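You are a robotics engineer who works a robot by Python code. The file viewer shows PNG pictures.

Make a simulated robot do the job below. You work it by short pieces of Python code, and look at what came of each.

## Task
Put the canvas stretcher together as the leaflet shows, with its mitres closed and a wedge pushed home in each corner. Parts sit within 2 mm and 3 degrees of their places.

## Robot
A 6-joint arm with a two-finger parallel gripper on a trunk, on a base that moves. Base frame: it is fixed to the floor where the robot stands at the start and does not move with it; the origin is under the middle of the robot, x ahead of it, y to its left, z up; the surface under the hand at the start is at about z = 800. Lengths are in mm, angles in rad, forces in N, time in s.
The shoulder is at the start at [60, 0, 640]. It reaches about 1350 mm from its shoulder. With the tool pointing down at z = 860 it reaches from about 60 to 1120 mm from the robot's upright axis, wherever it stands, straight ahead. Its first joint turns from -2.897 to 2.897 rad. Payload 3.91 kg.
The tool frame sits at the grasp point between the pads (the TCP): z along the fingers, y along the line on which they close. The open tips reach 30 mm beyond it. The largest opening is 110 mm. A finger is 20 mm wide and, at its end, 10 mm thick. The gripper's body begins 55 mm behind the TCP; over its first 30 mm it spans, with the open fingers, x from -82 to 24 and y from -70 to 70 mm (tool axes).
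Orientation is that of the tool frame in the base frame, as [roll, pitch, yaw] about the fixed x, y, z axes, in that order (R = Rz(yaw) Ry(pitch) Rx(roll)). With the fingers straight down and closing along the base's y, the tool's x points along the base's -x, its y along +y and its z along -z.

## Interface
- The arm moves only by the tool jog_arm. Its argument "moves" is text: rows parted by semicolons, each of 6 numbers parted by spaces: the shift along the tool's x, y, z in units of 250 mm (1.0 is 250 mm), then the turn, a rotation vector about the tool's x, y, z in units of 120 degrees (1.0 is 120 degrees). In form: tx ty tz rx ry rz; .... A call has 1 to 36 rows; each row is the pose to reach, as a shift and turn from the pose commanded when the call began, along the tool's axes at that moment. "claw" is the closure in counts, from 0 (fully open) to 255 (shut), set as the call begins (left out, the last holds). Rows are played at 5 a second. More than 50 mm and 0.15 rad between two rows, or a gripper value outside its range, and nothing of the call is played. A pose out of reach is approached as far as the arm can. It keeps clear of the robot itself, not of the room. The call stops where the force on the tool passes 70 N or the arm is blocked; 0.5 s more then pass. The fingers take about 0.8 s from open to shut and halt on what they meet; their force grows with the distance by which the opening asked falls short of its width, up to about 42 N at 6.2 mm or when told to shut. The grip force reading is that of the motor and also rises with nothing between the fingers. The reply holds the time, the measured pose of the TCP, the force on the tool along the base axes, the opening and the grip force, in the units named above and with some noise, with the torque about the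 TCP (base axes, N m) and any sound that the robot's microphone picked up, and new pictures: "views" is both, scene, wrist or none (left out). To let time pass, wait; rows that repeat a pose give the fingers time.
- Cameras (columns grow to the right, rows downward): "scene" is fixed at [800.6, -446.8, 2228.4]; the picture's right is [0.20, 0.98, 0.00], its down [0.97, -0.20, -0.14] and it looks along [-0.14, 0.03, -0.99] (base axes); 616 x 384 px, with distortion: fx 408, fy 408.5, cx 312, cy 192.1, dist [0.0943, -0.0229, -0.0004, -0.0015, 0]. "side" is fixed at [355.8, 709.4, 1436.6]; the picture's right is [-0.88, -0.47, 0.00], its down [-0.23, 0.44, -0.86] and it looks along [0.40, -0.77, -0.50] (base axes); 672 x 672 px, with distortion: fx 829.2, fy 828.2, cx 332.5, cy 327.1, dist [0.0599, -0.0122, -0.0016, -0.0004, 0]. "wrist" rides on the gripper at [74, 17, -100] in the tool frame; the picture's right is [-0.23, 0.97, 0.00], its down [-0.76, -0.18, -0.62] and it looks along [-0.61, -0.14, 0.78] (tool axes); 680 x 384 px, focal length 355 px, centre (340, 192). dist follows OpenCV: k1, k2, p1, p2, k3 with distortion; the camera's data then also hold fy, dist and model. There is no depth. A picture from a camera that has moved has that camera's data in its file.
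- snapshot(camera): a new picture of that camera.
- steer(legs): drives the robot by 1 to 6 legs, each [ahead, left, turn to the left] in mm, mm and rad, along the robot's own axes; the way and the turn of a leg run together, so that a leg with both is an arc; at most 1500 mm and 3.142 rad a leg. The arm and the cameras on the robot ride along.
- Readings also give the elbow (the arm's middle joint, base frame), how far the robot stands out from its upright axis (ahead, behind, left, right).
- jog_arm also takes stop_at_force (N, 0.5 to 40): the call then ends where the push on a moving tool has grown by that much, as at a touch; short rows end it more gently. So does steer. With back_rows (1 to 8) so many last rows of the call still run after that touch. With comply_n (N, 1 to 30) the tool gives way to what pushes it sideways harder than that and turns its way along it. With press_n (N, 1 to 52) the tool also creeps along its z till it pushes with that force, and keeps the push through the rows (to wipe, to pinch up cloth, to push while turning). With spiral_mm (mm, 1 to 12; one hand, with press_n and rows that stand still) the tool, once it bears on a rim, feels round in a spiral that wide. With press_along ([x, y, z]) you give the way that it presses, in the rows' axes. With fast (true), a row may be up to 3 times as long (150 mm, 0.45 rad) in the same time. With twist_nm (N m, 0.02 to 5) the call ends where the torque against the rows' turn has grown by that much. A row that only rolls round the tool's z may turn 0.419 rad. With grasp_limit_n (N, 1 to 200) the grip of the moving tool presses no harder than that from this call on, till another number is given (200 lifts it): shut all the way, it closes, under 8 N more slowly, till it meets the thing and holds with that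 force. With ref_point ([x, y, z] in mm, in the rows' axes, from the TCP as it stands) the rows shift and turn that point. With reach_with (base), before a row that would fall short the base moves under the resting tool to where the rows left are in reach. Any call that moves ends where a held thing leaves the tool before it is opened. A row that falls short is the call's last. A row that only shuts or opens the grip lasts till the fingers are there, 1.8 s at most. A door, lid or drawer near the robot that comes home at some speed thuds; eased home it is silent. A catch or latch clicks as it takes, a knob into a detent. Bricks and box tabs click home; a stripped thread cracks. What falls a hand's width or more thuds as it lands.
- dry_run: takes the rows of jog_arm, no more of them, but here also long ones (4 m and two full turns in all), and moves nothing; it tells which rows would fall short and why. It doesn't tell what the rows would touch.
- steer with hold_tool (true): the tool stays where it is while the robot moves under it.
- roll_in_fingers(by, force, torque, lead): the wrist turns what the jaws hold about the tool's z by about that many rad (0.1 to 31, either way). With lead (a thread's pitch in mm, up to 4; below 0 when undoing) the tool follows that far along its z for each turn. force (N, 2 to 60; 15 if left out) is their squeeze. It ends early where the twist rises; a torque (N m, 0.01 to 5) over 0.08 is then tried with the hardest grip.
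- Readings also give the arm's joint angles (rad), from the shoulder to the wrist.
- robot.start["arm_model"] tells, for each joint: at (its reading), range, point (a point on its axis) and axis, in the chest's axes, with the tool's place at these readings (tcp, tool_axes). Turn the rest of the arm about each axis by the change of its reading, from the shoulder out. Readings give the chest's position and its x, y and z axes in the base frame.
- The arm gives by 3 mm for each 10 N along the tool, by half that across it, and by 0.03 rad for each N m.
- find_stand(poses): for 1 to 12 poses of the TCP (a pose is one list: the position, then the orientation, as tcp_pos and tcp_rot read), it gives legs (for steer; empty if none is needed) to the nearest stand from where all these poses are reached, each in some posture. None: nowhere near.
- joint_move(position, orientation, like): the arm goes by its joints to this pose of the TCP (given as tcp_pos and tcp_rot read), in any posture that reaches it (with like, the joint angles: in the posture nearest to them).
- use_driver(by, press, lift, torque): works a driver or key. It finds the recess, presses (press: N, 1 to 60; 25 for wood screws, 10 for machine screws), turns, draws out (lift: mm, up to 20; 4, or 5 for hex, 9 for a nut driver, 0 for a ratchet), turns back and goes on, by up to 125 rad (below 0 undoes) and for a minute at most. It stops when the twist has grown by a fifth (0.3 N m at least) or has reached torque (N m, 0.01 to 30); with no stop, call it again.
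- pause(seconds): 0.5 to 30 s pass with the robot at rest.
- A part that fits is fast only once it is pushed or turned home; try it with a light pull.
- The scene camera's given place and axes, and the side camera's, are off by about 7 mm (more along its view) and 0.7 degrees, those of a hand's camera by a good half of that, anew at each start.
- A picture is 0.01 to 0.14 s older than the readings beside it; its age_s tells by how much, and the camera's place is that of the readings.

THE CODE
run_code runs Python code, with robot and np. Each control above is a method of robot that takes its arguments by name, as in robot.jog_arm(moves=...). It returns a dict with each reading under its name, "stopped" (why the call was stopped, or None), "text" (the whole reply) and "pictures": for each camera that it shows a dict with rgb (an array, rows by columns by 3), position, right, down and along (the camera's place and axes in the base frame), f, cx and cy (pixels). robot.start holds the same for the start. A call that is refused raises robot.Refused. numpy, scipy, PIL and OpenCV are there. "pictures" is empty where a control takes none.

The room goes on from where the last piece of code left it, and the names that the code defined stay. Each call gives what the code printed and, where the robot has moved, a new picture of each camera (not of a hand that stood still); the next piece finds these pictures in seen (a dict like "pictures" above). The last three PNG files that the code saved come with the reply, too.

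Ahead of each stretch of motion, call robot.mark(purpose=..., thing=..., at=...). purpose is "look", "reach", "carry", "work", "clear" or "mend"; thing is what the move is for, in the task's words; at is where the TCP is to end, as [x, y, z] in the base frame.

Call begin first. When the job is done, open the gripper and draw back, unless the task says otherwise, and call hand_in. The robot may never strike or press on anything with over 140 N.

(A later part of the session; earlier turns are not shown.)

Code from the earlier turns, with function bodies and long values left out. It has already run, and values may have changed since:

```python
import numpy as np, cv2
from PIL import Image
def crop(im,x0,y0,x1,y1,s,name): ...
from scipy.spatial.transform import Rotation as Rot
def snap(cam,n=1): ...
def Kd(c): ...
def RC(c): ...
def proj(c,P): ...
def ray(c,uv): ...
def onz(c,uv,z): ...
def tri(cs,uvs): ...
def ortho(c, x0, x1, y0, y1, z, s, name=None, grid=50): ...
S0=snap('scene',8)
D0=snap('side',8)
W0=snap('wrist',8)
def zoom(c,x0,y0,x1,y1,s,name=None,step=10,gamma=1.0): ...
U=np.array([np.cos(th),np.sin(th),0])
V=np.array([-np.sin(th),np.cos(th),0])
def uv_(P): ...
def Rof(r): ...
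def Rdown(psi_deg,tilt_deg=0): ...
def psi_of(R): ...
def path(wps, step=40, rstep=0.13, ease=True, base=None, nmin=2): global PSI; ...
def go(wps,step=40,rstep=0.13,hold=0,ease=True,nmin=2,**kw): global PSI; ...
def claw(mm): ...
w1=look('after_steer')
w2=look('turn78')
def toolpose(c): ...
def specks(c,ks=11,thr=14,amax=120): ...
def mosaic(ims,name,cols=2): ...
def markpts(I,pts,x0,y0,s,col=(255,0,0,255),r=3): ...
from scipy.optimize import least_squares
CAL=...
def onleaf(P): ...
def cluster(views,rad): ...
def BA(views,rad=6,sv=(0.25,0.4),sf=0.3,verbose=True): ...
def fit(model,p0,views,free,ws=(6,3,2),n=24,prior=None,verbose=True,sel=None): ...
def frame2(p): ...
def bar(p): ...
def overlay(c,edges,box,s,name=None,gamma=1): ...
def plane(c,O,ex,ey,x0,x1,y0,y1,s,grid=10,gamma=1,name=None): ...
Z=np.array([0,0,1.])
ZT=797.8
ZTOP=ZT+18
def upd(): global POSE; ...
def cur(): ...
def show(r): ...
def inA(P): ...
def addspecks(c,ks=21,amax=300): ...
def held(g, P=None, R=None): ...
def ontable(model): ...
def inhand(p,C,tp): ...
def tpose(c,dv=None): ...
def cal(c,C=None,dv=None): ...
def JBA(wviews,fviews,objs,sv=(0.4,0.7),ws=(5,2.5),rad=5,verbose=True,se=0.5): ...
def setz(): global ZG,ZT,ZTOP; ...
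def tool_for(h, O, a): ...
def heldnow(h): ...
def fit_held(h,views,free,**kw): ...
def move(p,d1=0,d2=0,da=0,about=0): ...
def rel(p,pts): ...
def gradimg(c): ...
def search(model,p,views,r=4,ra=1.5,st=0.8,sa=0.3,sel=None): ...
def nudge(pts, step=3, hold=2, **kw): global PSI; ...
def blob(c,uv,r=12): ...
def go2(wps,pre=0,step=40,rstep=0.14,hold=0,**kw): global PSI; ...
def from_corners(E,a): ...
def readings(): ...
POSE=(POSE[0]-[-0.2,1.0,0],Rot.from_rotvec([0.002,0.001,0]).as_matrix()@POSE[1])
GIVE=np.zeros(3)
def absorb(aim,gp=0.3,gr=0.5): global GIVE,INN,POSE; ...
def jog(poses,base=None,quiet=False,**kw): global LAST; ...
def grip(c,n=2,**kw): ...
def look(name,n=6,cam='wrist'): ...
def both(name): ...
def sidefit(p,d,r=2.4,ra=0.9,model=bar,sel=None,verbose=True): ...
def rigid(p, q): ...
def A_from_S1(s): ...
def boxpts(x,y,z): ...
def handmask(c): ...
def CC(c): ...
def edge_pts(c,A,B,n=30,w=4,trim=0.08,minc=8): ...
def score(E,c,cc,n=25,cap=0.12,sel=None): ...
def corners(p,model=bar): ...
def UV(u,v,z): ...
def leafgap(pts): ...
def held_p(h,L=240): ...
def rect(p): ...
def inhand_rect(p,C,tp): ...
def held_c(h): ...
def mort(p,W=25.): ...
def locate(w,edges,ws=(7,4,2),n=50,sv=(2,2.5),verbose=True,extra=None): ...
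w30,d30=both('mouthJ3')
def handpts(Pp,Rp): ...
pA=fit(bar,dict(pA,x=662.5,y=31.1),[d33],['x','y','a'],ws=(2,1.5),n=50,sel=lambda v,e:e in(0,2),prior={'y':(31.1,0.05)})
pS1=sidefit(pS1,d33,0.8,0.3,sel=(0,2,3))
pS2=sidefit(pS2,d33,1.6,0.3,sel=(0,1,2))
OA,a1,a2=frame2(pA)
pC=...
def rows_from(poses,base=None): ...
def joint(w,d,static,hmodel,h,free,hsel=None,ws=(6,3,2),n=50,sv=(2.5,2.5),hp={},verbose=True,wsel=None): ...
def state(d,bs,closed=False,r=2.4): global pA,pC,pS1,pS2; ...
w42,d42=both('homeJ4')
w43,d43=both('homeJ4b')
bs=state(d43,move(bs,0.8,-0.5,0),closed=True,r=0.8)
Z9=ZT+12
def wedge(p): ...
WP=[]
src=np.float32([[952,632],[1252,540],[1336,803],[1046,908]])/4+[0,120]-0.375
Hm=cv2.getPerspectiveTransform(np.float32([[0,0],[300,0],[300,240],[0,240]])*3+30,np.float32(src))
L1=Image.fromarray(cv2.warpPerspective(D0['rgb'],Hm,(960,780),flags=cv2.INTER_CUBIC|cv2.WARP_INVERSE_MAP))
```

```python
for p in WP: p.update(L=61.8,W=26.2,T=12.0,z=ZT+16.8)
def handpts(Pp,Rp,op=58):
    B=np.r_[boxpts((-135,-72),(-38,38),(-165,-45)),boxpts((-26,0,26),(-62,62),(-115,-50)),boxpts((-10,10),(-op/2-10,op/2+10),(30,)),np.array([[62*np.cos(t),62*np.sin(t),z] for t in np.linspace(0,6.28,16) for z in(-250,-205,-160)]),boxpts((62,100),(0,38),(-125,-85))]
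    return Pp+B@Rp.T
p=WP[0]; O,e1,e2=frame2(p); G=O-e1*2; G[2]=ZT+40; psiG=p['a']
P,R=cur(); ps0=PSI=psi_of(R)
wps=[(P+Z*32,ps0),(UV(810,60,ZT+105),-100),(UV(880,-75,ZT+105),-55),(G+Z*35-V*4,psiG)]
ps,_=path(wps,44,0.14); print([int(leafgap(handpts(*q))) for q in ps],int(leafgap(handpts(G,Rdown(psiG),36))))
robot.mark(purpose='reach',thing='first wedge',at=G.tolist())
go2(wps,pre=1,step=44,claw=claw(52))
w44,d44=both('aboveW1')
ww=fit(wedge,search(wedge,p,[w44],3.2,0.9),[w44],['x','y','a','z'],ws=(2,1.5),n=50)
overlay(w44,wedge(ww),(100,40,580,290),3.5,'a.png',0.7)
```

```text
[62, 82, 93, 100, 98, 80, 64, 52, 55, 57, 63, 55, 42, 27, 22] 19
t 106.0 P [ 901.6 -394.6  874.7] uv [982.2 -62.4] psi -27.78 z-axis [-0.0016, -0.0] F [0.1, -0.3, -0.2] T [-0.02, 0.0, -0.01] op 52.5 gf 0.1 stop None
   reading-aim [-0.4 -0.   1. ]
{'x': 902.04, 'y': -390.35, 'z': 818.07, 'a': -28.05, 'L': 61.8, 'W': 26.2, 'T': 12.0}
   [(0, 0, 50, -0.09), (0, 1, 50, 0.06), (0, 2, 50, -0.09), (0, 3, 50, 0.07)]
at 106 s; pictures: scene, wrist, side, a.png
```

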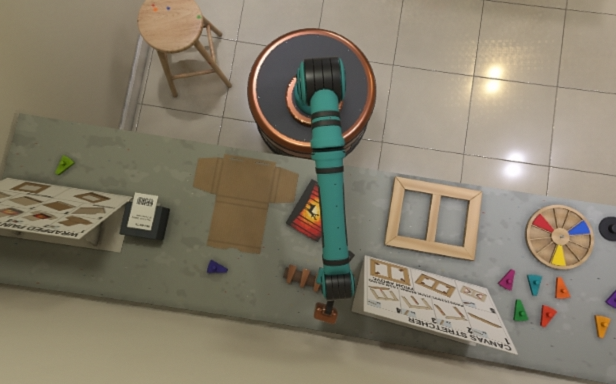

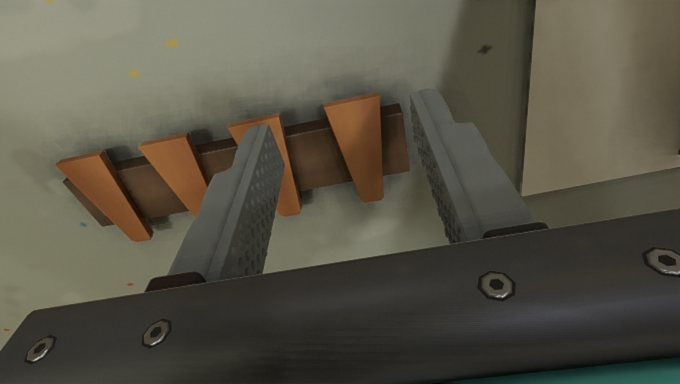

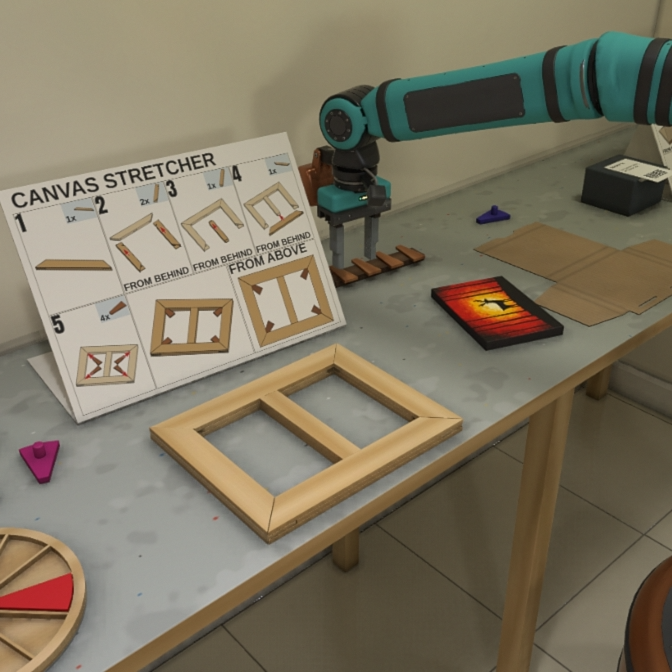

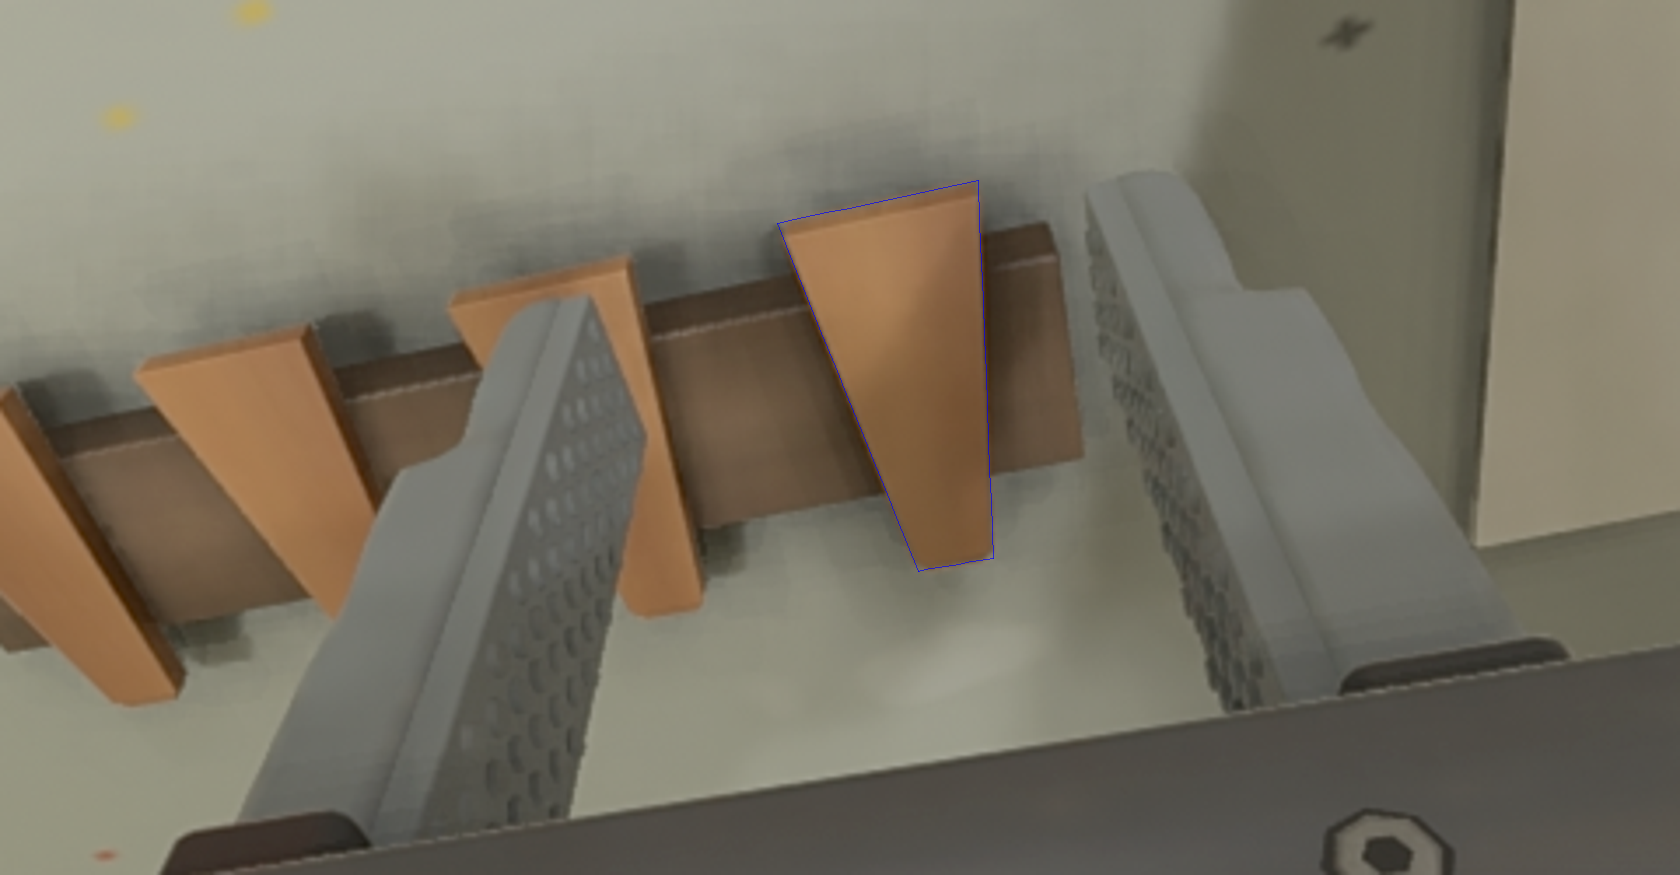

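```python
def locate_specks(w,r=4,verbose=True):
    c=CC(w); S=CAL['specks']; q=proj(c,S); hm=handmask(c); obs=[]
    for P,u in zip(S,q):
        if not(8<u[0]<672 and 8<u[1]<376) or hm[int(u[1]),int(u[0])]: continue
        x,y=int(u[0]),int(u[1]); p=w['rgb'][max(0,y-12):y+13,max(0,x-14):x+15].astype(float); bg=np.median(p.reshape(-1,3),0); d=np.linalg.norm(cv2.GaussianBlur(p,(0,0),1)-bg,axis=2)
        rim=np.r_[d[0],d[-1],d[:,0],d[:,-1]]
        if d.max()<16 or rim.max()>0.5*d.max(): continue
        ww=np.clip(d-0.5*d.max(),0,None); yy,xx=np.mgrid[:p.shape[0],:p.shape[1]]
        obs.append((P,np.array([(ww*xx).sum()/ww.sum()+max(0,x-14),(ww*yy).sum()/ww.sum()+max(0,y-12)])))
    dv0=w['dv'].copy(); PP=np.array([o[0] for o in obs]); QQ=np.array([o[1] for o in obs])
    if len(obs)<2: print('too few specks'); return
    s=least_squares(lambda x:np.r_[((proj(cal(w,None,x),PP)-QQ)/0.6).ravel(),(x-dv0)/[2,2,2,2,2,2]],dv0,loss='soft_l1')
    w['dv']=s.x
    if verbose: print('specks',len(obs),np.round(s.x-dv0,2),np.round(s.fun[:-6]*0.6,1))
locate_specks(w44)
def prism(p,cam):
    # silhouette edges of the wedge as seen from cam
    O,e1,e2=frame2(p); Rm=np.array([e1,e2,Z]).T@Rot.from_rotvec([p.get('roll',0),p.get('pitch',0),0]).as_matrix()
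    c=[O+Rm@v for v in ([0,-p['W']/2,0],[p['L'],-p['T']/2,0],[p['L'],p['T']/2,0],[0,p['W']/2,0])]; dn=-Rm[:,2]; out=[]
    for i in range(4):
        A,B=c[i],c[(i+1)%4]; n=np.cross(B-A,Rm[:,2]); vis=(cam-(A+B)/2)@n>0
        th=p['th']-p['ch'] if i==1 else p['th']; t0=p['ch'] if i==1 else 0
        if i==1 and not vis:
            d=(A+B)/2-cam; t0=min(t0,1.5*abs(d@Rm[:,2]/(d@Rm[:,0])))
        out.append((A+dn*th,B+dn*th) if vis else (A+dn*t0,B+dn*t0))
    return out
def fit2(model,p0,views,free,ws=(2,1.5),n=24,prior={},sel=None,verbose=True):
    p=dict(p0); cs=[CC(c) for c in views]
    for w in ws:
        ob=[]
        for vi,c in enumerate(cs):
            for ei,(A,B) in enumerate(model(p,c['position'])):
                if sel and not sel(vi,ei): continue
                e=edge_pts(c,A,B,n,w,trim=0.2 if ei==1 else 0.08)
                if len(e)>=3: ob.append((vi,ei,np.array([x[0] for x in e]),np.array([x[1] for x in e])))
        def res(x,split=False):
            q=dict(p,**dict(zip(free,x))); Es=[model(q,c['position']) for c in cs]; out=[]
            for vi,ei,t,e in ob:
                A,B=Es[vi][ei]; P=A+(B-A)*t[:,None]; a=proj(cs[vi],np.stack([P,P+(B-A)*1e-3])); d=a[1]-a[0]; d/=np.linalg.norm(d,axis=1,keepdims=True)
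                out.append((e-a[0])[:,0]*-d[:,1]+(e-a[0])[:,1]*d[:,0])
            if split: return out
            return np.concatenate(out+[np.array([(q[k]-m)/s*0.5 for k,(m,s) in prior.items()])])
        s=least_squares(res,[p[k] for k in free],loss='cauchy',f_scale=0.5); p.update(zip(free,s.x))
    if verbose:
        print({k:round(float(v),2) for k,v in p.items()}); print('  ',[(vi,ei,len(t),round(float(np.median(r)),2)) for (vi,ei,t,e),r in zip(ob,res(s.x,True))])
    return p
O,e1,e2=frame2(WP[0])
mosaic([plane(w44,O+e1*1,e2,-Z,-30,35,-8,22,13,2,0.6),plane(w44,O,e2,e1,-30,35,40,70,13,2,0.6),plane(D0,O+e1*1,e2,-Z,-60,30,-8,22,10,2,0.6),zoom(w44,40,130,170,250,4,None,0,0.6)],'a.png',2)
p=dict(move(WP[0],1),th=5,ch=0.,L=60.5)
q=fit2(prism,p,[w44,W0,w1,w2],['x','y','a','z','L','W','T','th'],prior={'th':(5.2,0.5)})
```

```text
specks 3 [-0.1  0.2  1.2  0.1 -0.   0. ] [ 0.1  0.  -0.2  0.1  0.1 -0.1]
{'x': 904.99, 'y': -391.9, 'z': 816.97, 'a': -27.98, 'L': 60.51, 'W': 25.96, 'T': 12.0, 'th': 1.14, 'ch': 0.0}
   [(0, 0, 24, 0.02), (0, 1, 24, -0.26), (0, 2, 24, 0.01), (0, 3, 24, -0.0), (1, 0, 24, 0.12), (1, 1, 24, 0.08), (1, 2, 24, -0.09), (1, 3, 23, 0.05), (2, 0, 24, 0.05), (2, 1, 24, 0.09), (2, 2, 24, -0.05), (2, 3, 24, 0.05), (3, 0, 24, -0.13), (3, 1, 24, 0.17), (3, 2, 24, 0.06), (3, 3, 24, -0.03)]
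at 106 s; pictures: a.png
```

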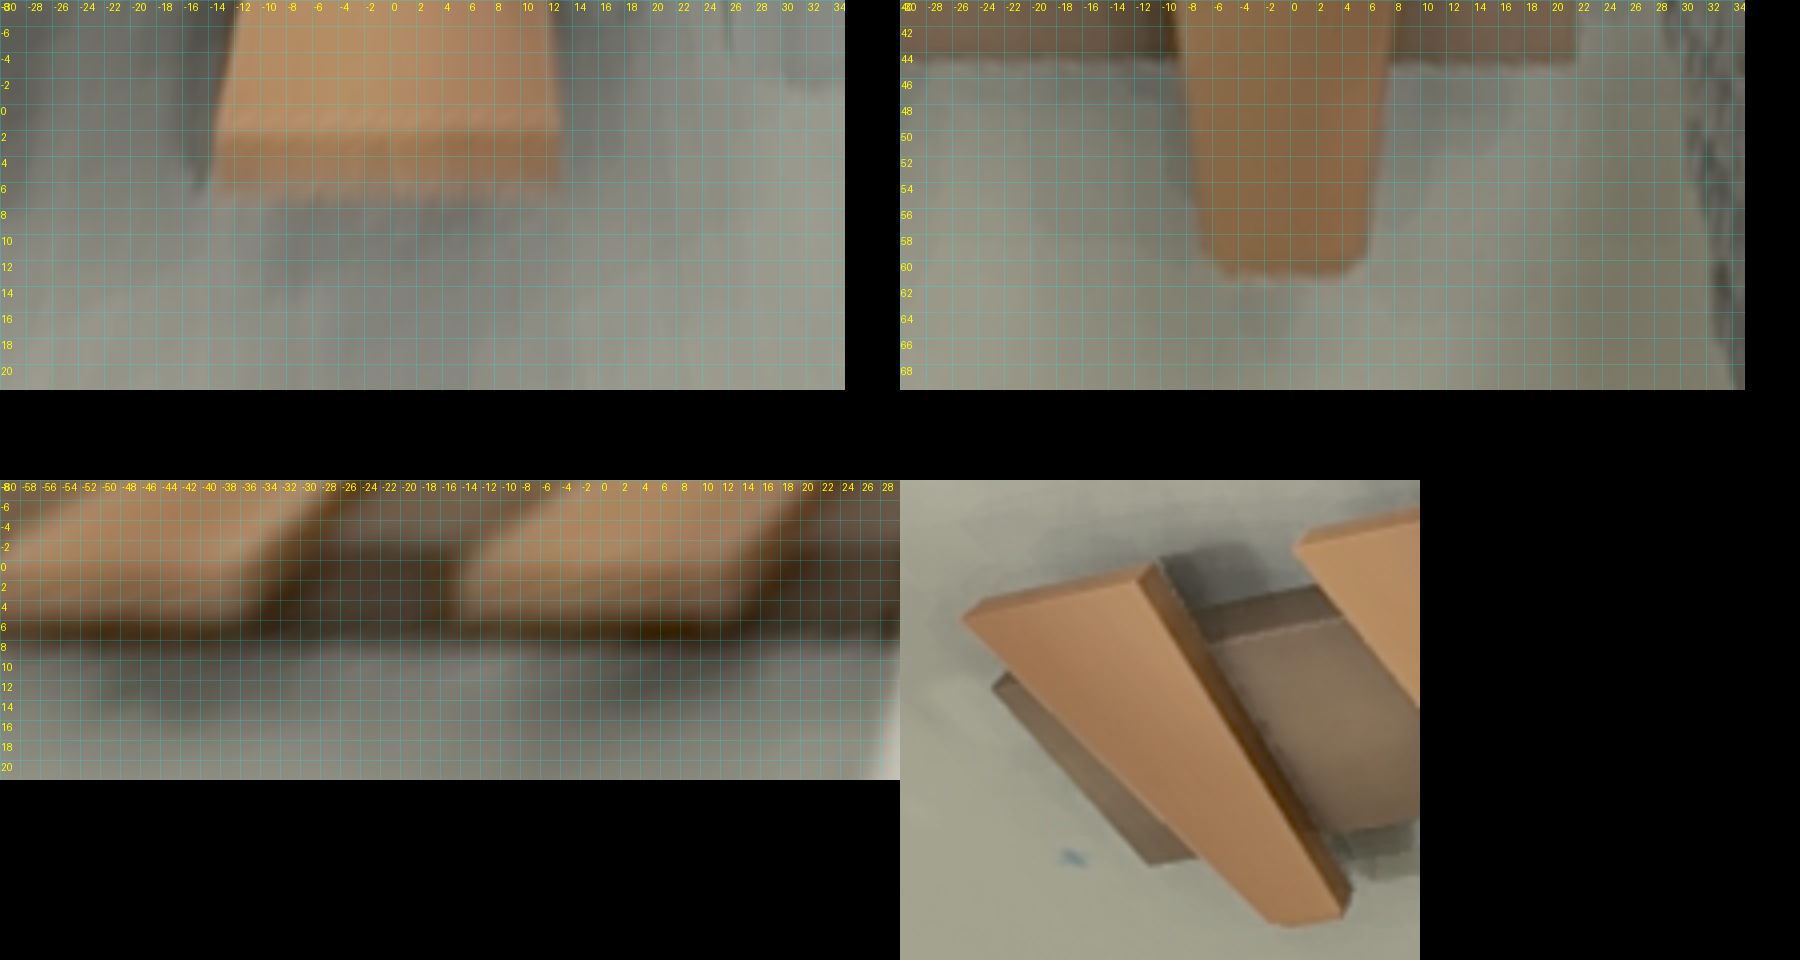

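```python
def wedge2(p,cam=None):
    E=wedge(p); E[3]=(E[3][0]-Z*5,E[3][1]-Z*5); return E
p=dict(move(WP[0],1),L=60.5)
q=fit2(wedge2,p,[w44,W0,w1,w2,D0],['x','y','a','z','L','W','T'],sel=lambda v,e:not(v==4 and e in(1,3)))
for i in (1,2,3): fit2(wedge2,dict(move(WP[i],1),L=60.5),[w44,W0,w1,D0],['x','y','a','z','L','W','T'],sel=lambda v,e:not(v==3 and e in(1,3)),ws=(3,1.5))
O,e1,e2=frame2(q)
# the rest's front face: put its foot on the table
c=CC(w44); foot=onz(c,[(100+1020/3.5-.5,40+228/3.5-.5)],ZT)[0]; print('overhang',(foot-O)@e1)
O0,f1,f2=frame2(dict(pA,x=663.44,y=30.79,a=-21.6))
mosaic([plane(w44,np.r_[foot[:2],ZT],e2,-Z,-75,15,-20,5,10,2,0.6),plane(w30,O0+f1*38,f2,-Z,-115,-45,-3,22,13,2,0.6),plane(w30,O0+f1*38,f2,-Z,55,125,-3,22,13,2,0.6),plane(w30,O0-f2*111.9,f1,-Z,35,105,-3,22,13,2,0.6)],'a.png',2)
```

```text
{'x': 907.03, 'y': -393.01, 'z': 816.42, 'a': -27.92, 'L': 58.64, 'W': 25.61, 'T': 12.11}
   [(0, 0, 24, 0.08), (0, 1, 24, -0.23), (0, 2, 24, -0.12), (0, 3, 24, 0.73), (1, 0, 24, 0.12), (1, 1, 24, 0.08), (1, 2, 24, -0.06), (1, 3, 24, -0.2), (2, 0, 24, 0.05), (2, 1, 24, 0.09), (2, 2, 24, -0.0), (2, 3, 24, -0.18), (3, 0, 24, -0.15), (3, 1, 24, 0.15), (3, 2, 24, 0.15), (3, 3, 24, -0.45), (4, 0, 24, -0.14), (4, 2, 21, 0.3)]
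{'x': 884.3, 'y': -435.23, 'z': 816.2, 'a': -28.05, 'L': 58.93, 'W': 25.82, 'T': 12.02}
   [(0, 1, 24, -0.1), (0, 2, 24, -0.1), (0, 3, 20, 0.24), (1, 0, 24, 0.02), (1, 1, 24, 0.07), (1, 2, 24, 0.08), (1, 3, 24, -0.38), (2, 0, 24, 0.01), (2, 1, 24, 0.13), (2, 2, 24, 0.06), (2, 3, 24, -0.39), (3, 0, 23, -0.09), (3, 2, 22, 0.24)]
{'x': 861.68, 'y': -477.38, 'z': 816.41, 'a': -28.19, 'L': 59.06, 'W': 25.68, 'T': 12.15}
   [(0, 0, 17, 0.03), (0, 2, 9, 0.01), (0, 3, 24, 0.22), (1, 0, 24, -0.03), (1, 1, 24, -0.0), (1, 2, 24, -0.05), (1, 3, 24, -0.36), (2, 0, 24, -0.03), (2, 1, 24, 0.02), (2, 2, 24, -0.07), (2, 3, 24, -0.37), (3, 0, 23, 0.04), (3, 2, 22, 0.21)]
{'x': 839.03, 'y': -519.61, 'z': 816.44, 'a': -28.05, 'L': 58.75, 'W': 25.93, 'T': 12.14}
   [(0, 0, 24, 0.11), (0, 1, 24, -0.03), (0, 2, 24, 0.01), (0, 3, 22, 0.22), (1, 0, 24, -0.03), (1, 1, 24, 0.01), (1, 2, 24, -0.04), (1, 3, 24, -0.36), (2, 0, 24, -0.09), (2, 1, 24, 0.11), (2, 2, 24, -0.06), (2, 3, 24, -0.42), (3, 0, 21, 0.91), (3, 2, 24, 0.22)]
overhang 11.457061068290622
at 106 s; pictures: a.png
```

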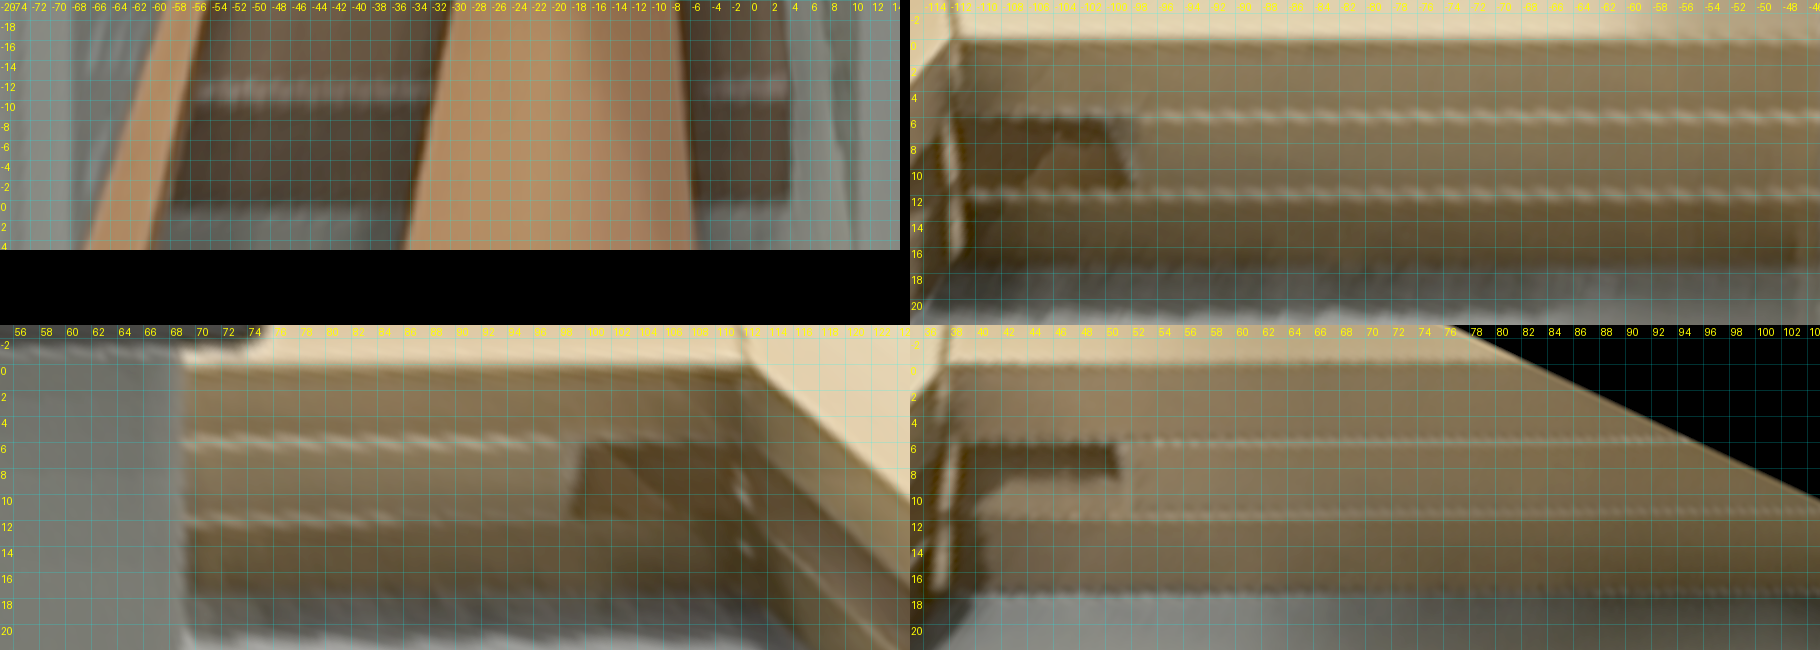

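```python
def adopt(w,g=0.5):
    global POSE
    P,R=tpose(w); dr=Rot.from_matrix(R@POSE[1].T).as_rotvec()
    POSE=(POSE[0]+g*(P-GIVE-POSE[0]),Rot.from_rotvec(g*dr).as_matrix()@POSE[1])
TILT=-18.; WB=np.array([1.,0,26])
adopt(w44)
p=dict(move(WP[0],-0.1,-0.35),z=ZT+17.1,L=61,W=26,a=-28.0); WP[0]=p
O,e1,e2=frame2(p); Rg=Rdown(p['a'],TILT); G=O-Z*2.5-Rg@WB; print(G)
print(robot.dry_run(moves=rows_from([(G,Rg)]))['text'])
go([(G+Z*14-e1*2,p['a'],TILT),(G,p['a'],TILT)],step=14,rstep=0.09,claw=claw(37))
w45,d45=both('atW1')
def inhand_w(p,C,tp):
    P,R=tp; Rb=R@Rot.from_euler('y',-TILT,degrees=True).as_matrix()@np.diag([-1.,1,-1])@Rot.from_rotvec([p['rx'],p['ry'],p['rz']]).as_matrix()
    O=P+R@Rot.from_euler('y',-TILT,degrees=True).as_matrix()@np.diag([-1.,1,-1])@np.array([p['gx'],p['gy'],p['gz']])
    c=[O+Rb@v for v in ([0,-p['W']/2,0],[p['L'],-p['T']/2,0],[p['L'],p['T']/2,0],[0,p['W']/2,0])]; dn=-Rb[:,2]*5
    return [(c[0],c[1]),(c[1],c[2]),(c[2],c[3]),(c[3],c[0]),(c[3]+dn,c[0]+dn)]
g0=np.diag([-1.,1,-1])@Rot.from_euler('y',TILT,degrees=True).as_matrix()@WB+[0,0,2.5]; print(g0)
hw0=dict(gx=g0[0],gy=0.,gz=g0[2],rx=0.,ry=0.,rz=0.,L=61,W=26,T=12)
overlay(w45,inhand_w(hw0,CAL,tpose(w45)),(200,60,480,280),5,'a.png',0.7)
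```

```text
[ 898.4 -388.7  838.9]
every row is in reach
t 107.7 P [ 898.4 -388.6  838.9] uv [977.2 -57.9] psi -27.91 z-axis [0.2707, -0.1468] F [0.3, -0.6, -0.5] T [0.02, -0.01, -0.01] op 37.6 gf 0.0 stop None
   reading-aim [-0.   0.3  0.3]
[  7.1   0.  -22.5]
at 108 s; pictures: scene, wrist, side, a.png
```

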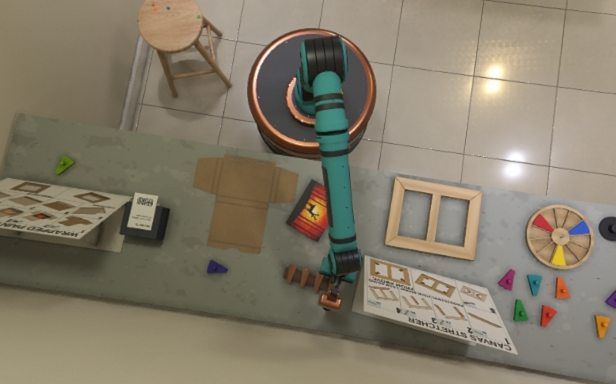

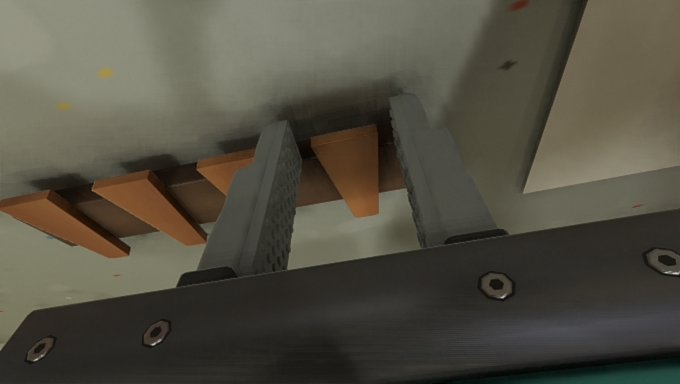

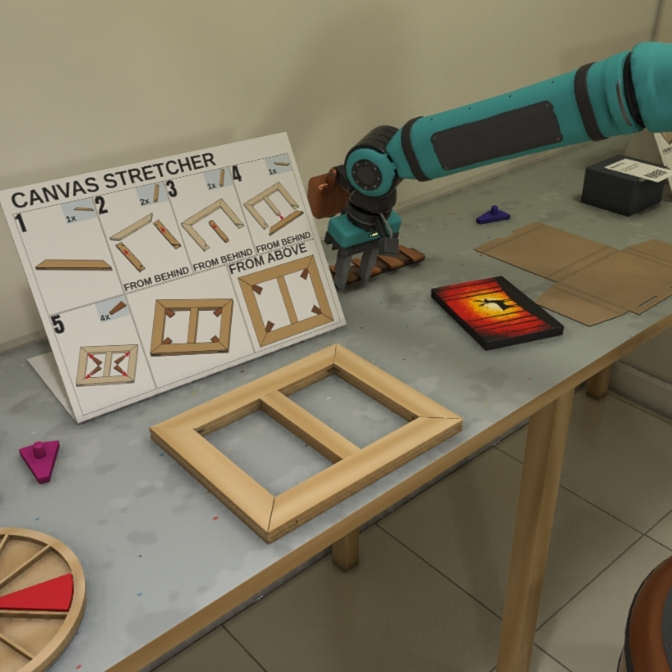

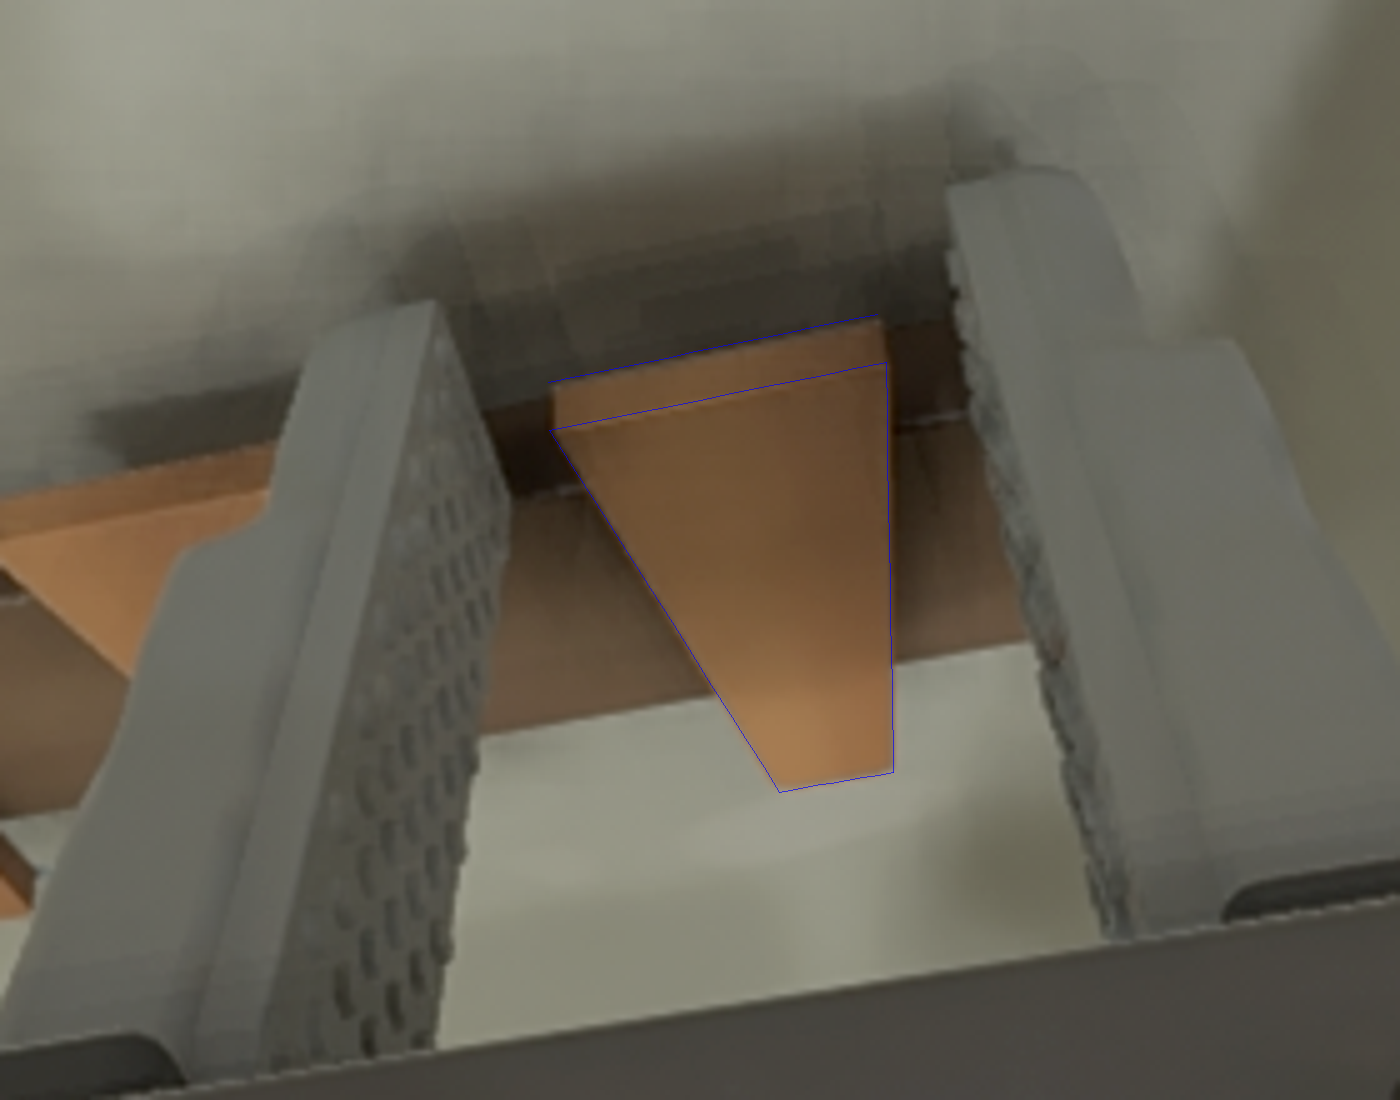

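```python
import inspect
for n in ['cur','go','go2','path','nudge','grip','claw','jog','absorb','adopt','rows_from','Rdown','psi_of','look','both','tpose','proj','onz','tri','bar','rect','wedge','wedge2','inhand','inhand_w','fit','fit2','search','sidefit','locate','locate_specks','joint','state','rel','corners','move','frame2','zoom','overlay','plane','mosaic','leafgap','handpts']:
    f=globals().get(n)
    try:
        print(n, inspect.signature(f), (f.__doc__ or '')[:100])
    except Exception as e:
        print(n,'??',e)
print(hw0, WP, WB, TILT, PSI)
print(cur())
print(pA,pS1,pS2,pC,bs)
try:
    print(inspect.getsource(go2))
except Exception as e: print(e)
```

```text
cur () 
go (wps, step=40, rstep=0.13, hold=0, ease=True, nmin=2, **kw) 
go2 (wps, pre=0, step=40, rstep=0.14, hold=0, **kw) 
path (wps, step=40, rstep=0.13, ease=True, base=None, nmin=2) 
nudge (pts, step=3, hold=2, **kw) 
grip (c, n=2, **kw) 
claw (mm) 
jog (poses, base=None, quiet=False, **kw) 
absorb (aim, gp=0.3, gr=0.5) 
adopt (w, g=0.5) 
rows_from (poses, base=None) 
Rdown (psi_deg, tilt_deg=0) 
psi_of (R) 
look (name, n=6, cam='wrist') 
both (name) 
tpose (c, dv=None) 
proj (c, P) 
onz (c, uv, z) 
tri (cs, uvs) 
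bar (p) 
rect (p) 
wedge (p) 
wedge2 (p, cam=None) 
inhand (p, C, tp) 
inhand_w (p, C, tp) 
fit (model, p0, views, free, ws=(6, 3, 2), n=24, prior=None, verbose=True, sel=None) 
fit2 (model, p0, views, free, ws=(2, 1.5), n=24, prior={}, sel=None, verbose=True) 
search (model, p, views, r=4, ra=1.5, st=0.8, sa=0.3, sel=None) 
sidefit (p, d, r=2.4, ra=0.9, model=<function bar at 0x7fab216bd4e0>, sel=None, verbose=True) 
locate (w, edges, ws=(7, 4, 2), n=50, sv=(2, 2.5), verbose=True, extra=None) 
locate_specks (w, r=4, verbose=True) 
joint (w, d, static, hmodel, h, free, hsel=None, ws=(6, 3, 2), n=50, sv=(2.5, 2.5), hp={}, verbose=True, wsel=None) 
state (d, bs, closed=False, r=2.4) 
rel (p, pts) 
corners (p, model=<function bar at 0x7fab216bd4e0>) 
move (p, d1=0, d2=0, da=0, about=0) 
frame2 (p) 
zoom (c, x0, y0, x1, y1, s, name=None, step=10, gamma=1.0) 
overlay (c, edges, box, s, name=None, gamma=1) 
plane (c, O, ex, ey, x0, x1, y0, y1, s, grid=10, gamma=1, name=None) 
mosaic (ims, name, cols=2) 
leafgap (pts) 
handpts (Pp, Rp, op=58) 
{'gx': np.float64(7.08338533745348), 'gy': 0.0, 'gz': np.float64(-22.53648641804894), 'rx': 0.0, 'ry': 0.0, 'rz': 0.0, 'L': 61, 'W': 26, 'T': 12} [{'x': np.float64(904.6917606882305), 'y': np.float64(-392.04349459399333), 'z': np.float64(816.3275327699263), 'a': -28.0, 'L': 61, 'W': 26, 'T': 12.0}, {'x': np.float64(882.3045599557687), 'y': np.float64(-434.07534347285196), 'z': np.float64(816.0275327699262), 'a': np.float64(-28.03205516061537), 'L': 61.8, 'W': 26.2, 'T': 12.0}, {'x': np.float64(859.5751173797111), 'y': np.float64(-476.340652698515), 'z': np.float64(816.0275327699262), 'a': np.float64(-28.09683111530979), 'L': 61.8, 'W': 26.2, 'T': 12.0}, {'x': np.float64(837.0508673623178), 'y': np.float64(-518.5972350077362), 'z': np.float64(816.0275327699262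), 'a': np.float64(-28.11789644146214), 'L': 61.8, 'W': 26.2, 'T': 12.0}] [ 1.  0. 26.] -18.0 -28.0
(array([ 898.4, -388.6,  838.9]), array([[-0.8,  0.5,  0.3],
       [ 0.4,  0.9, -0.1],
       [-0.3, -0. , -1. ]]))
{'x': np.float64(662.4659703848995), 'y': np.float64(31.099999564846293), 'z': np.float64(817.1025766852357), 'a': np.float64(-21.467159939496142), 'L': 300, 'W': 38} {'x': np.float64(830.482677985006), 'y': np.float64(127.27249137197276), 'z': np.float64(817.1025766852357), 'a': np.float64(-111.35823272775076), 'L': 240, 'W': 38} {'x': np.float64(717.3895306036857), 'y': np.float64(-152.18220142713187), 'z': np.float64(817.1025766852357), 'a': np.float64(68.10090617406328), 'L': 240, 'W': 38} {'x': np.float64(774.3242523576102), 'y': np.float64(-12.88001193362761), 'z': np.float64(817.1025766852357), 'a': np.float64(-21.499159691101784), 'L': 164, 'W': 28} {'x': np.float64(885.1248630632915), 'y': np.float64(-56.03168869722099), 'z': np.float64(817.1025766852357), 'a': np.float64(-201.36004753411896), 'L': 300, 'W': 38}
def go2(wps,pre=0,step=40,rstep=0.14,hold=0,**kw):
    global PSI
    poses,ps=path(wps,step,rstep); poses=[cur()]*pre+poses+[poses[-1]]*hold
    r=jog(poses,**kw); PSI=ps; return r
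at 108 s; pictures: none, as the robot has not moved
```

```python
r=grip(255,3)
w46,d46=both('w46')
hw=fit(lambda p:inhand_w(p,CAL,tpose(w46)),hw0,[w46],['gx','gy','gz','rz'],ws=(5,3,2),n=40,prior={'gz':(hw0['gz'],0.3)})
overlay(w46,inhand_w(hw,CAL,tpose(w46)),(200,60,520,384),4,'a.png')
```

```text
t 108.7 P [ 898.4 -388.6  838.7] uv [977.1 -57.9] psi -27.88 z-axis [0.2735, -0.1475] F [-1.1, 0.1, -0.5] T [0.01, 0.01, 0.0] op 24.4 gf 41.8 stop None
   > mean force: [-0.08, 0.04, 0.14]
   reading-aim [-0.1  0.2 -0.7]
{'gx': 7.95, 'gy': -0.13, 'gz': -22.49, 'rx': 0.0, 'ry': 0.0, 'rz': 0.01, 'L': 61.0, 'W': 26.0, 'T': 12.0}
   [(0, 0, 36, 0.17), (0, 1, 40, -0.11), (0, 2, 25, 0.27), (0, 3, 14, -0.29), (0, 4, 34, 0.05)]
at 109 s; pictures: scene, wrist, side, a.png
```

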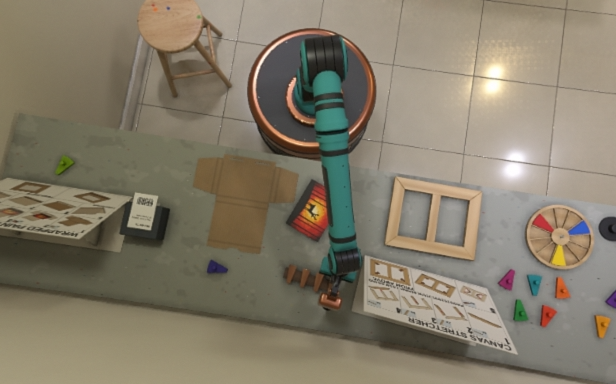

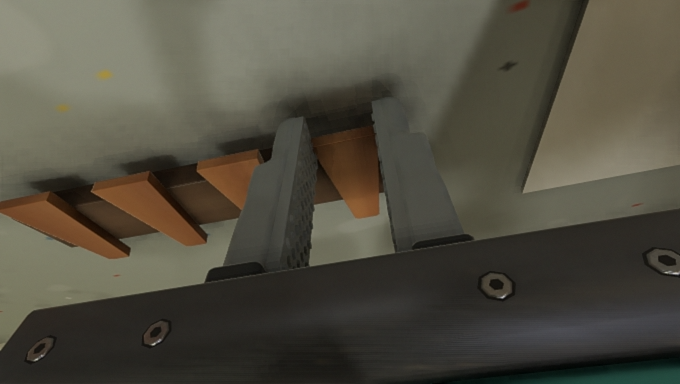

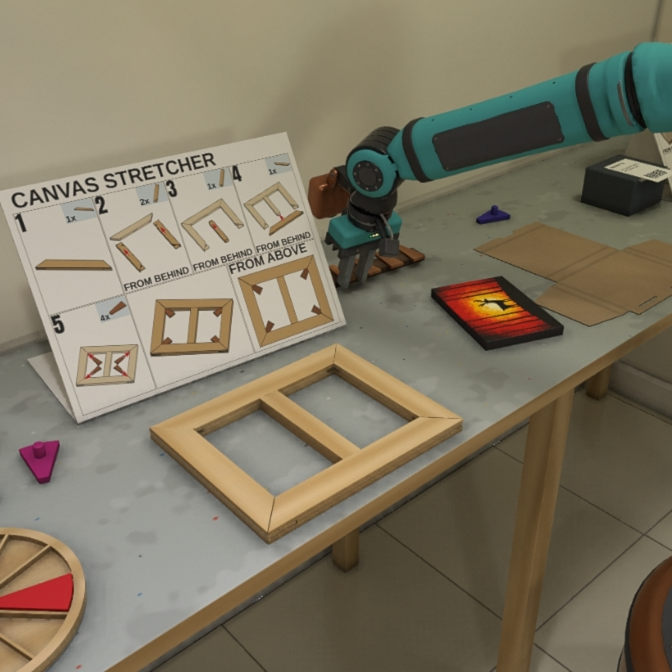

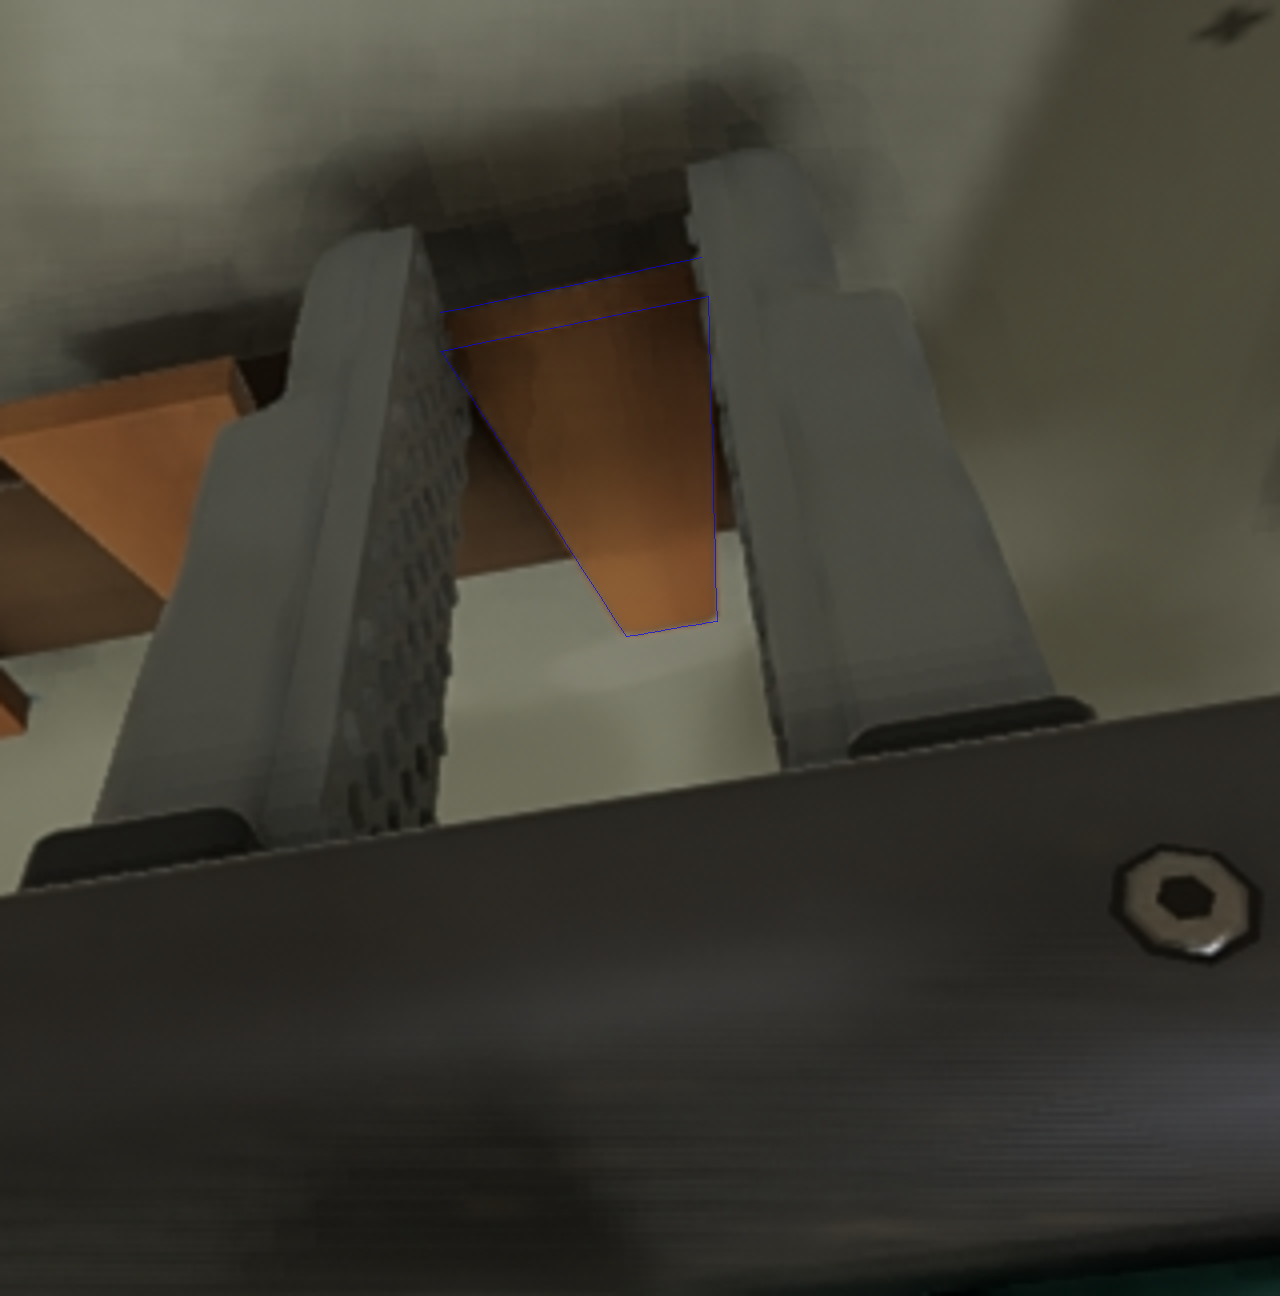

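```python
bs=state(d46,bs,True)
OA,a1,a2=frame2(pA)
def lvl(psi): return Rot.from_euler('z',psi,degrees=True).as_matrix()
CORN={'fl':(201.1,112.9,45),'fr':(201.1,-113.0,-45),'nl':(37.5,112.9,135),'nr':(37.5,-112,-135)}
def corner(k):
    c1,c2,da=CORN[k]; ps=pA['a']+da
    return OA+a1*c1+a2*c2,ps
def wpose(k,s,ztop,h):
    # TCP for wedge tip s mm before the inner corner, with wedge top at ztop
    K,ps=corner(k); L=lvl(ps); O=K-L[:,0]*(s+h['L']); O[2]=ztop
    return O-L@np.array([h['gx'],h['gy'],h['gz']]),ps-np.degrees(h['rz'])*0
for k in CORN:
    for s in (12,-23):
        P,ps=wpose(k,s,ZT+11.5,hw); print(k,s,P.round(1),np.round(uv_(P),1),round(ps,1),'leaf',leafgap(handpts(P,Rdown(ps,TILT),30)).round(1))
print(hw)
P0=cur()[0]; H,ps=wpose('fl',12,ZTOP+14,hw)
wps=[(P0+Z*22-U*8,-28,TILT),(UV(880,-50,885),-20,TILT),(UV(790,70,885),0,TILT),(H+Z*14-V*25,20,TILT),(H,ps,TILT)]
poses,_=path(wps)
for P,R in poses: print(np.round(uv_(P),0),P[2].round(0),round(psi_of(R)),leafgap(handpts(P,R,30)).round(0))
print(robot.dry_run(moves=rows_from(poses))['text'])
```

```text
A [[-1.2, -150.3], [-0.4, 149.7], [37.5, 111.6], [36.9, -112.4]]
B [[238.4, 148.0], [239.6, -152.0], [201.5, -114.2], [200.5, 109.8]]
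S1 [[1.0, 150.7], [241.0, 151.4], [203.1, 113.3], [39.1, 112.8]]
S2 [[237.3, -151.3], [-2.7, -149.6], [35.5, -111.9], [199.5, -113.0]]
C [[38.2, -14.0], [202.2, -14.2], [202.2, 13.8], [38.2, 14.0]]
fl 12 [816.7  30.4 833.2] [757.  307.9 833.2] 23.5 leaf 136.3
fl -23 [848.8  44.3 833.2] [782.4 332.  833.2] 23.5 leaf 113.4
fr 12 [776.1 -73.4 833.2] [754.4 196.5 833.2] -66.5 leaf 119.1
fr -23 [ 790.  -105.5  833.2] [778.5 171.1 833.2] -66.5 leaf 92.4
nl 12 [770.9  48.2 833.2] [707.9 308.9 833.2] 113.5 leaf 176.9
nl -23 [756.9  80.3 833.2] [683.8 334.3 833.2] 113.5 leaf 203.6
nr 12 [730.6 -54.7 833.2] [705.3 198.5 833.2] -156.5 leaf 152.4
nr -23 [698.6 -68.6 833.2] [679.9 174.4 833.2] -156.5 leaf 175.3
{'gx': np.float64(7.950350760266431), 'gy': np.float64(-0.13220799042018105), 'gz': np.float64(-22.488448104073612), 'rx': 0.0, 'ry': 0.0, 'rz': np.float64(0.005092901900972419), 'L': 61, 'W': 26, 'T': 12}
[971. -58. 858.] 858.0 -28 18.0
[937. -58. 876.] 876.0 -26 23.0
[898. -56. 883.] 883.0 -22 44.0
[863. -38. 885.] 885.0 -17 20.0
[836.  -9. 885.] 885.0 -12 53.0
[813.  24. 885.] 885.0 -6 63.0
[795.  59. 885.] 885.0 -1 86.0
[782.  96. 885.] 885.0 3 104.0
[773. 135. 883.] 883.0 7 118.0
[767. 174. 881.] 881.0 10 129.0
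[762. 213. 878.] 878.0 13 137.0
[759. 253. 873.] 873.0 17 144.0
[757. 291. 864.] 864.0 21 150.0
[757. 308. 854.] 854.0 24 148.0
every row is in reach
at 109 s; pictures: scene, wrist, side
```

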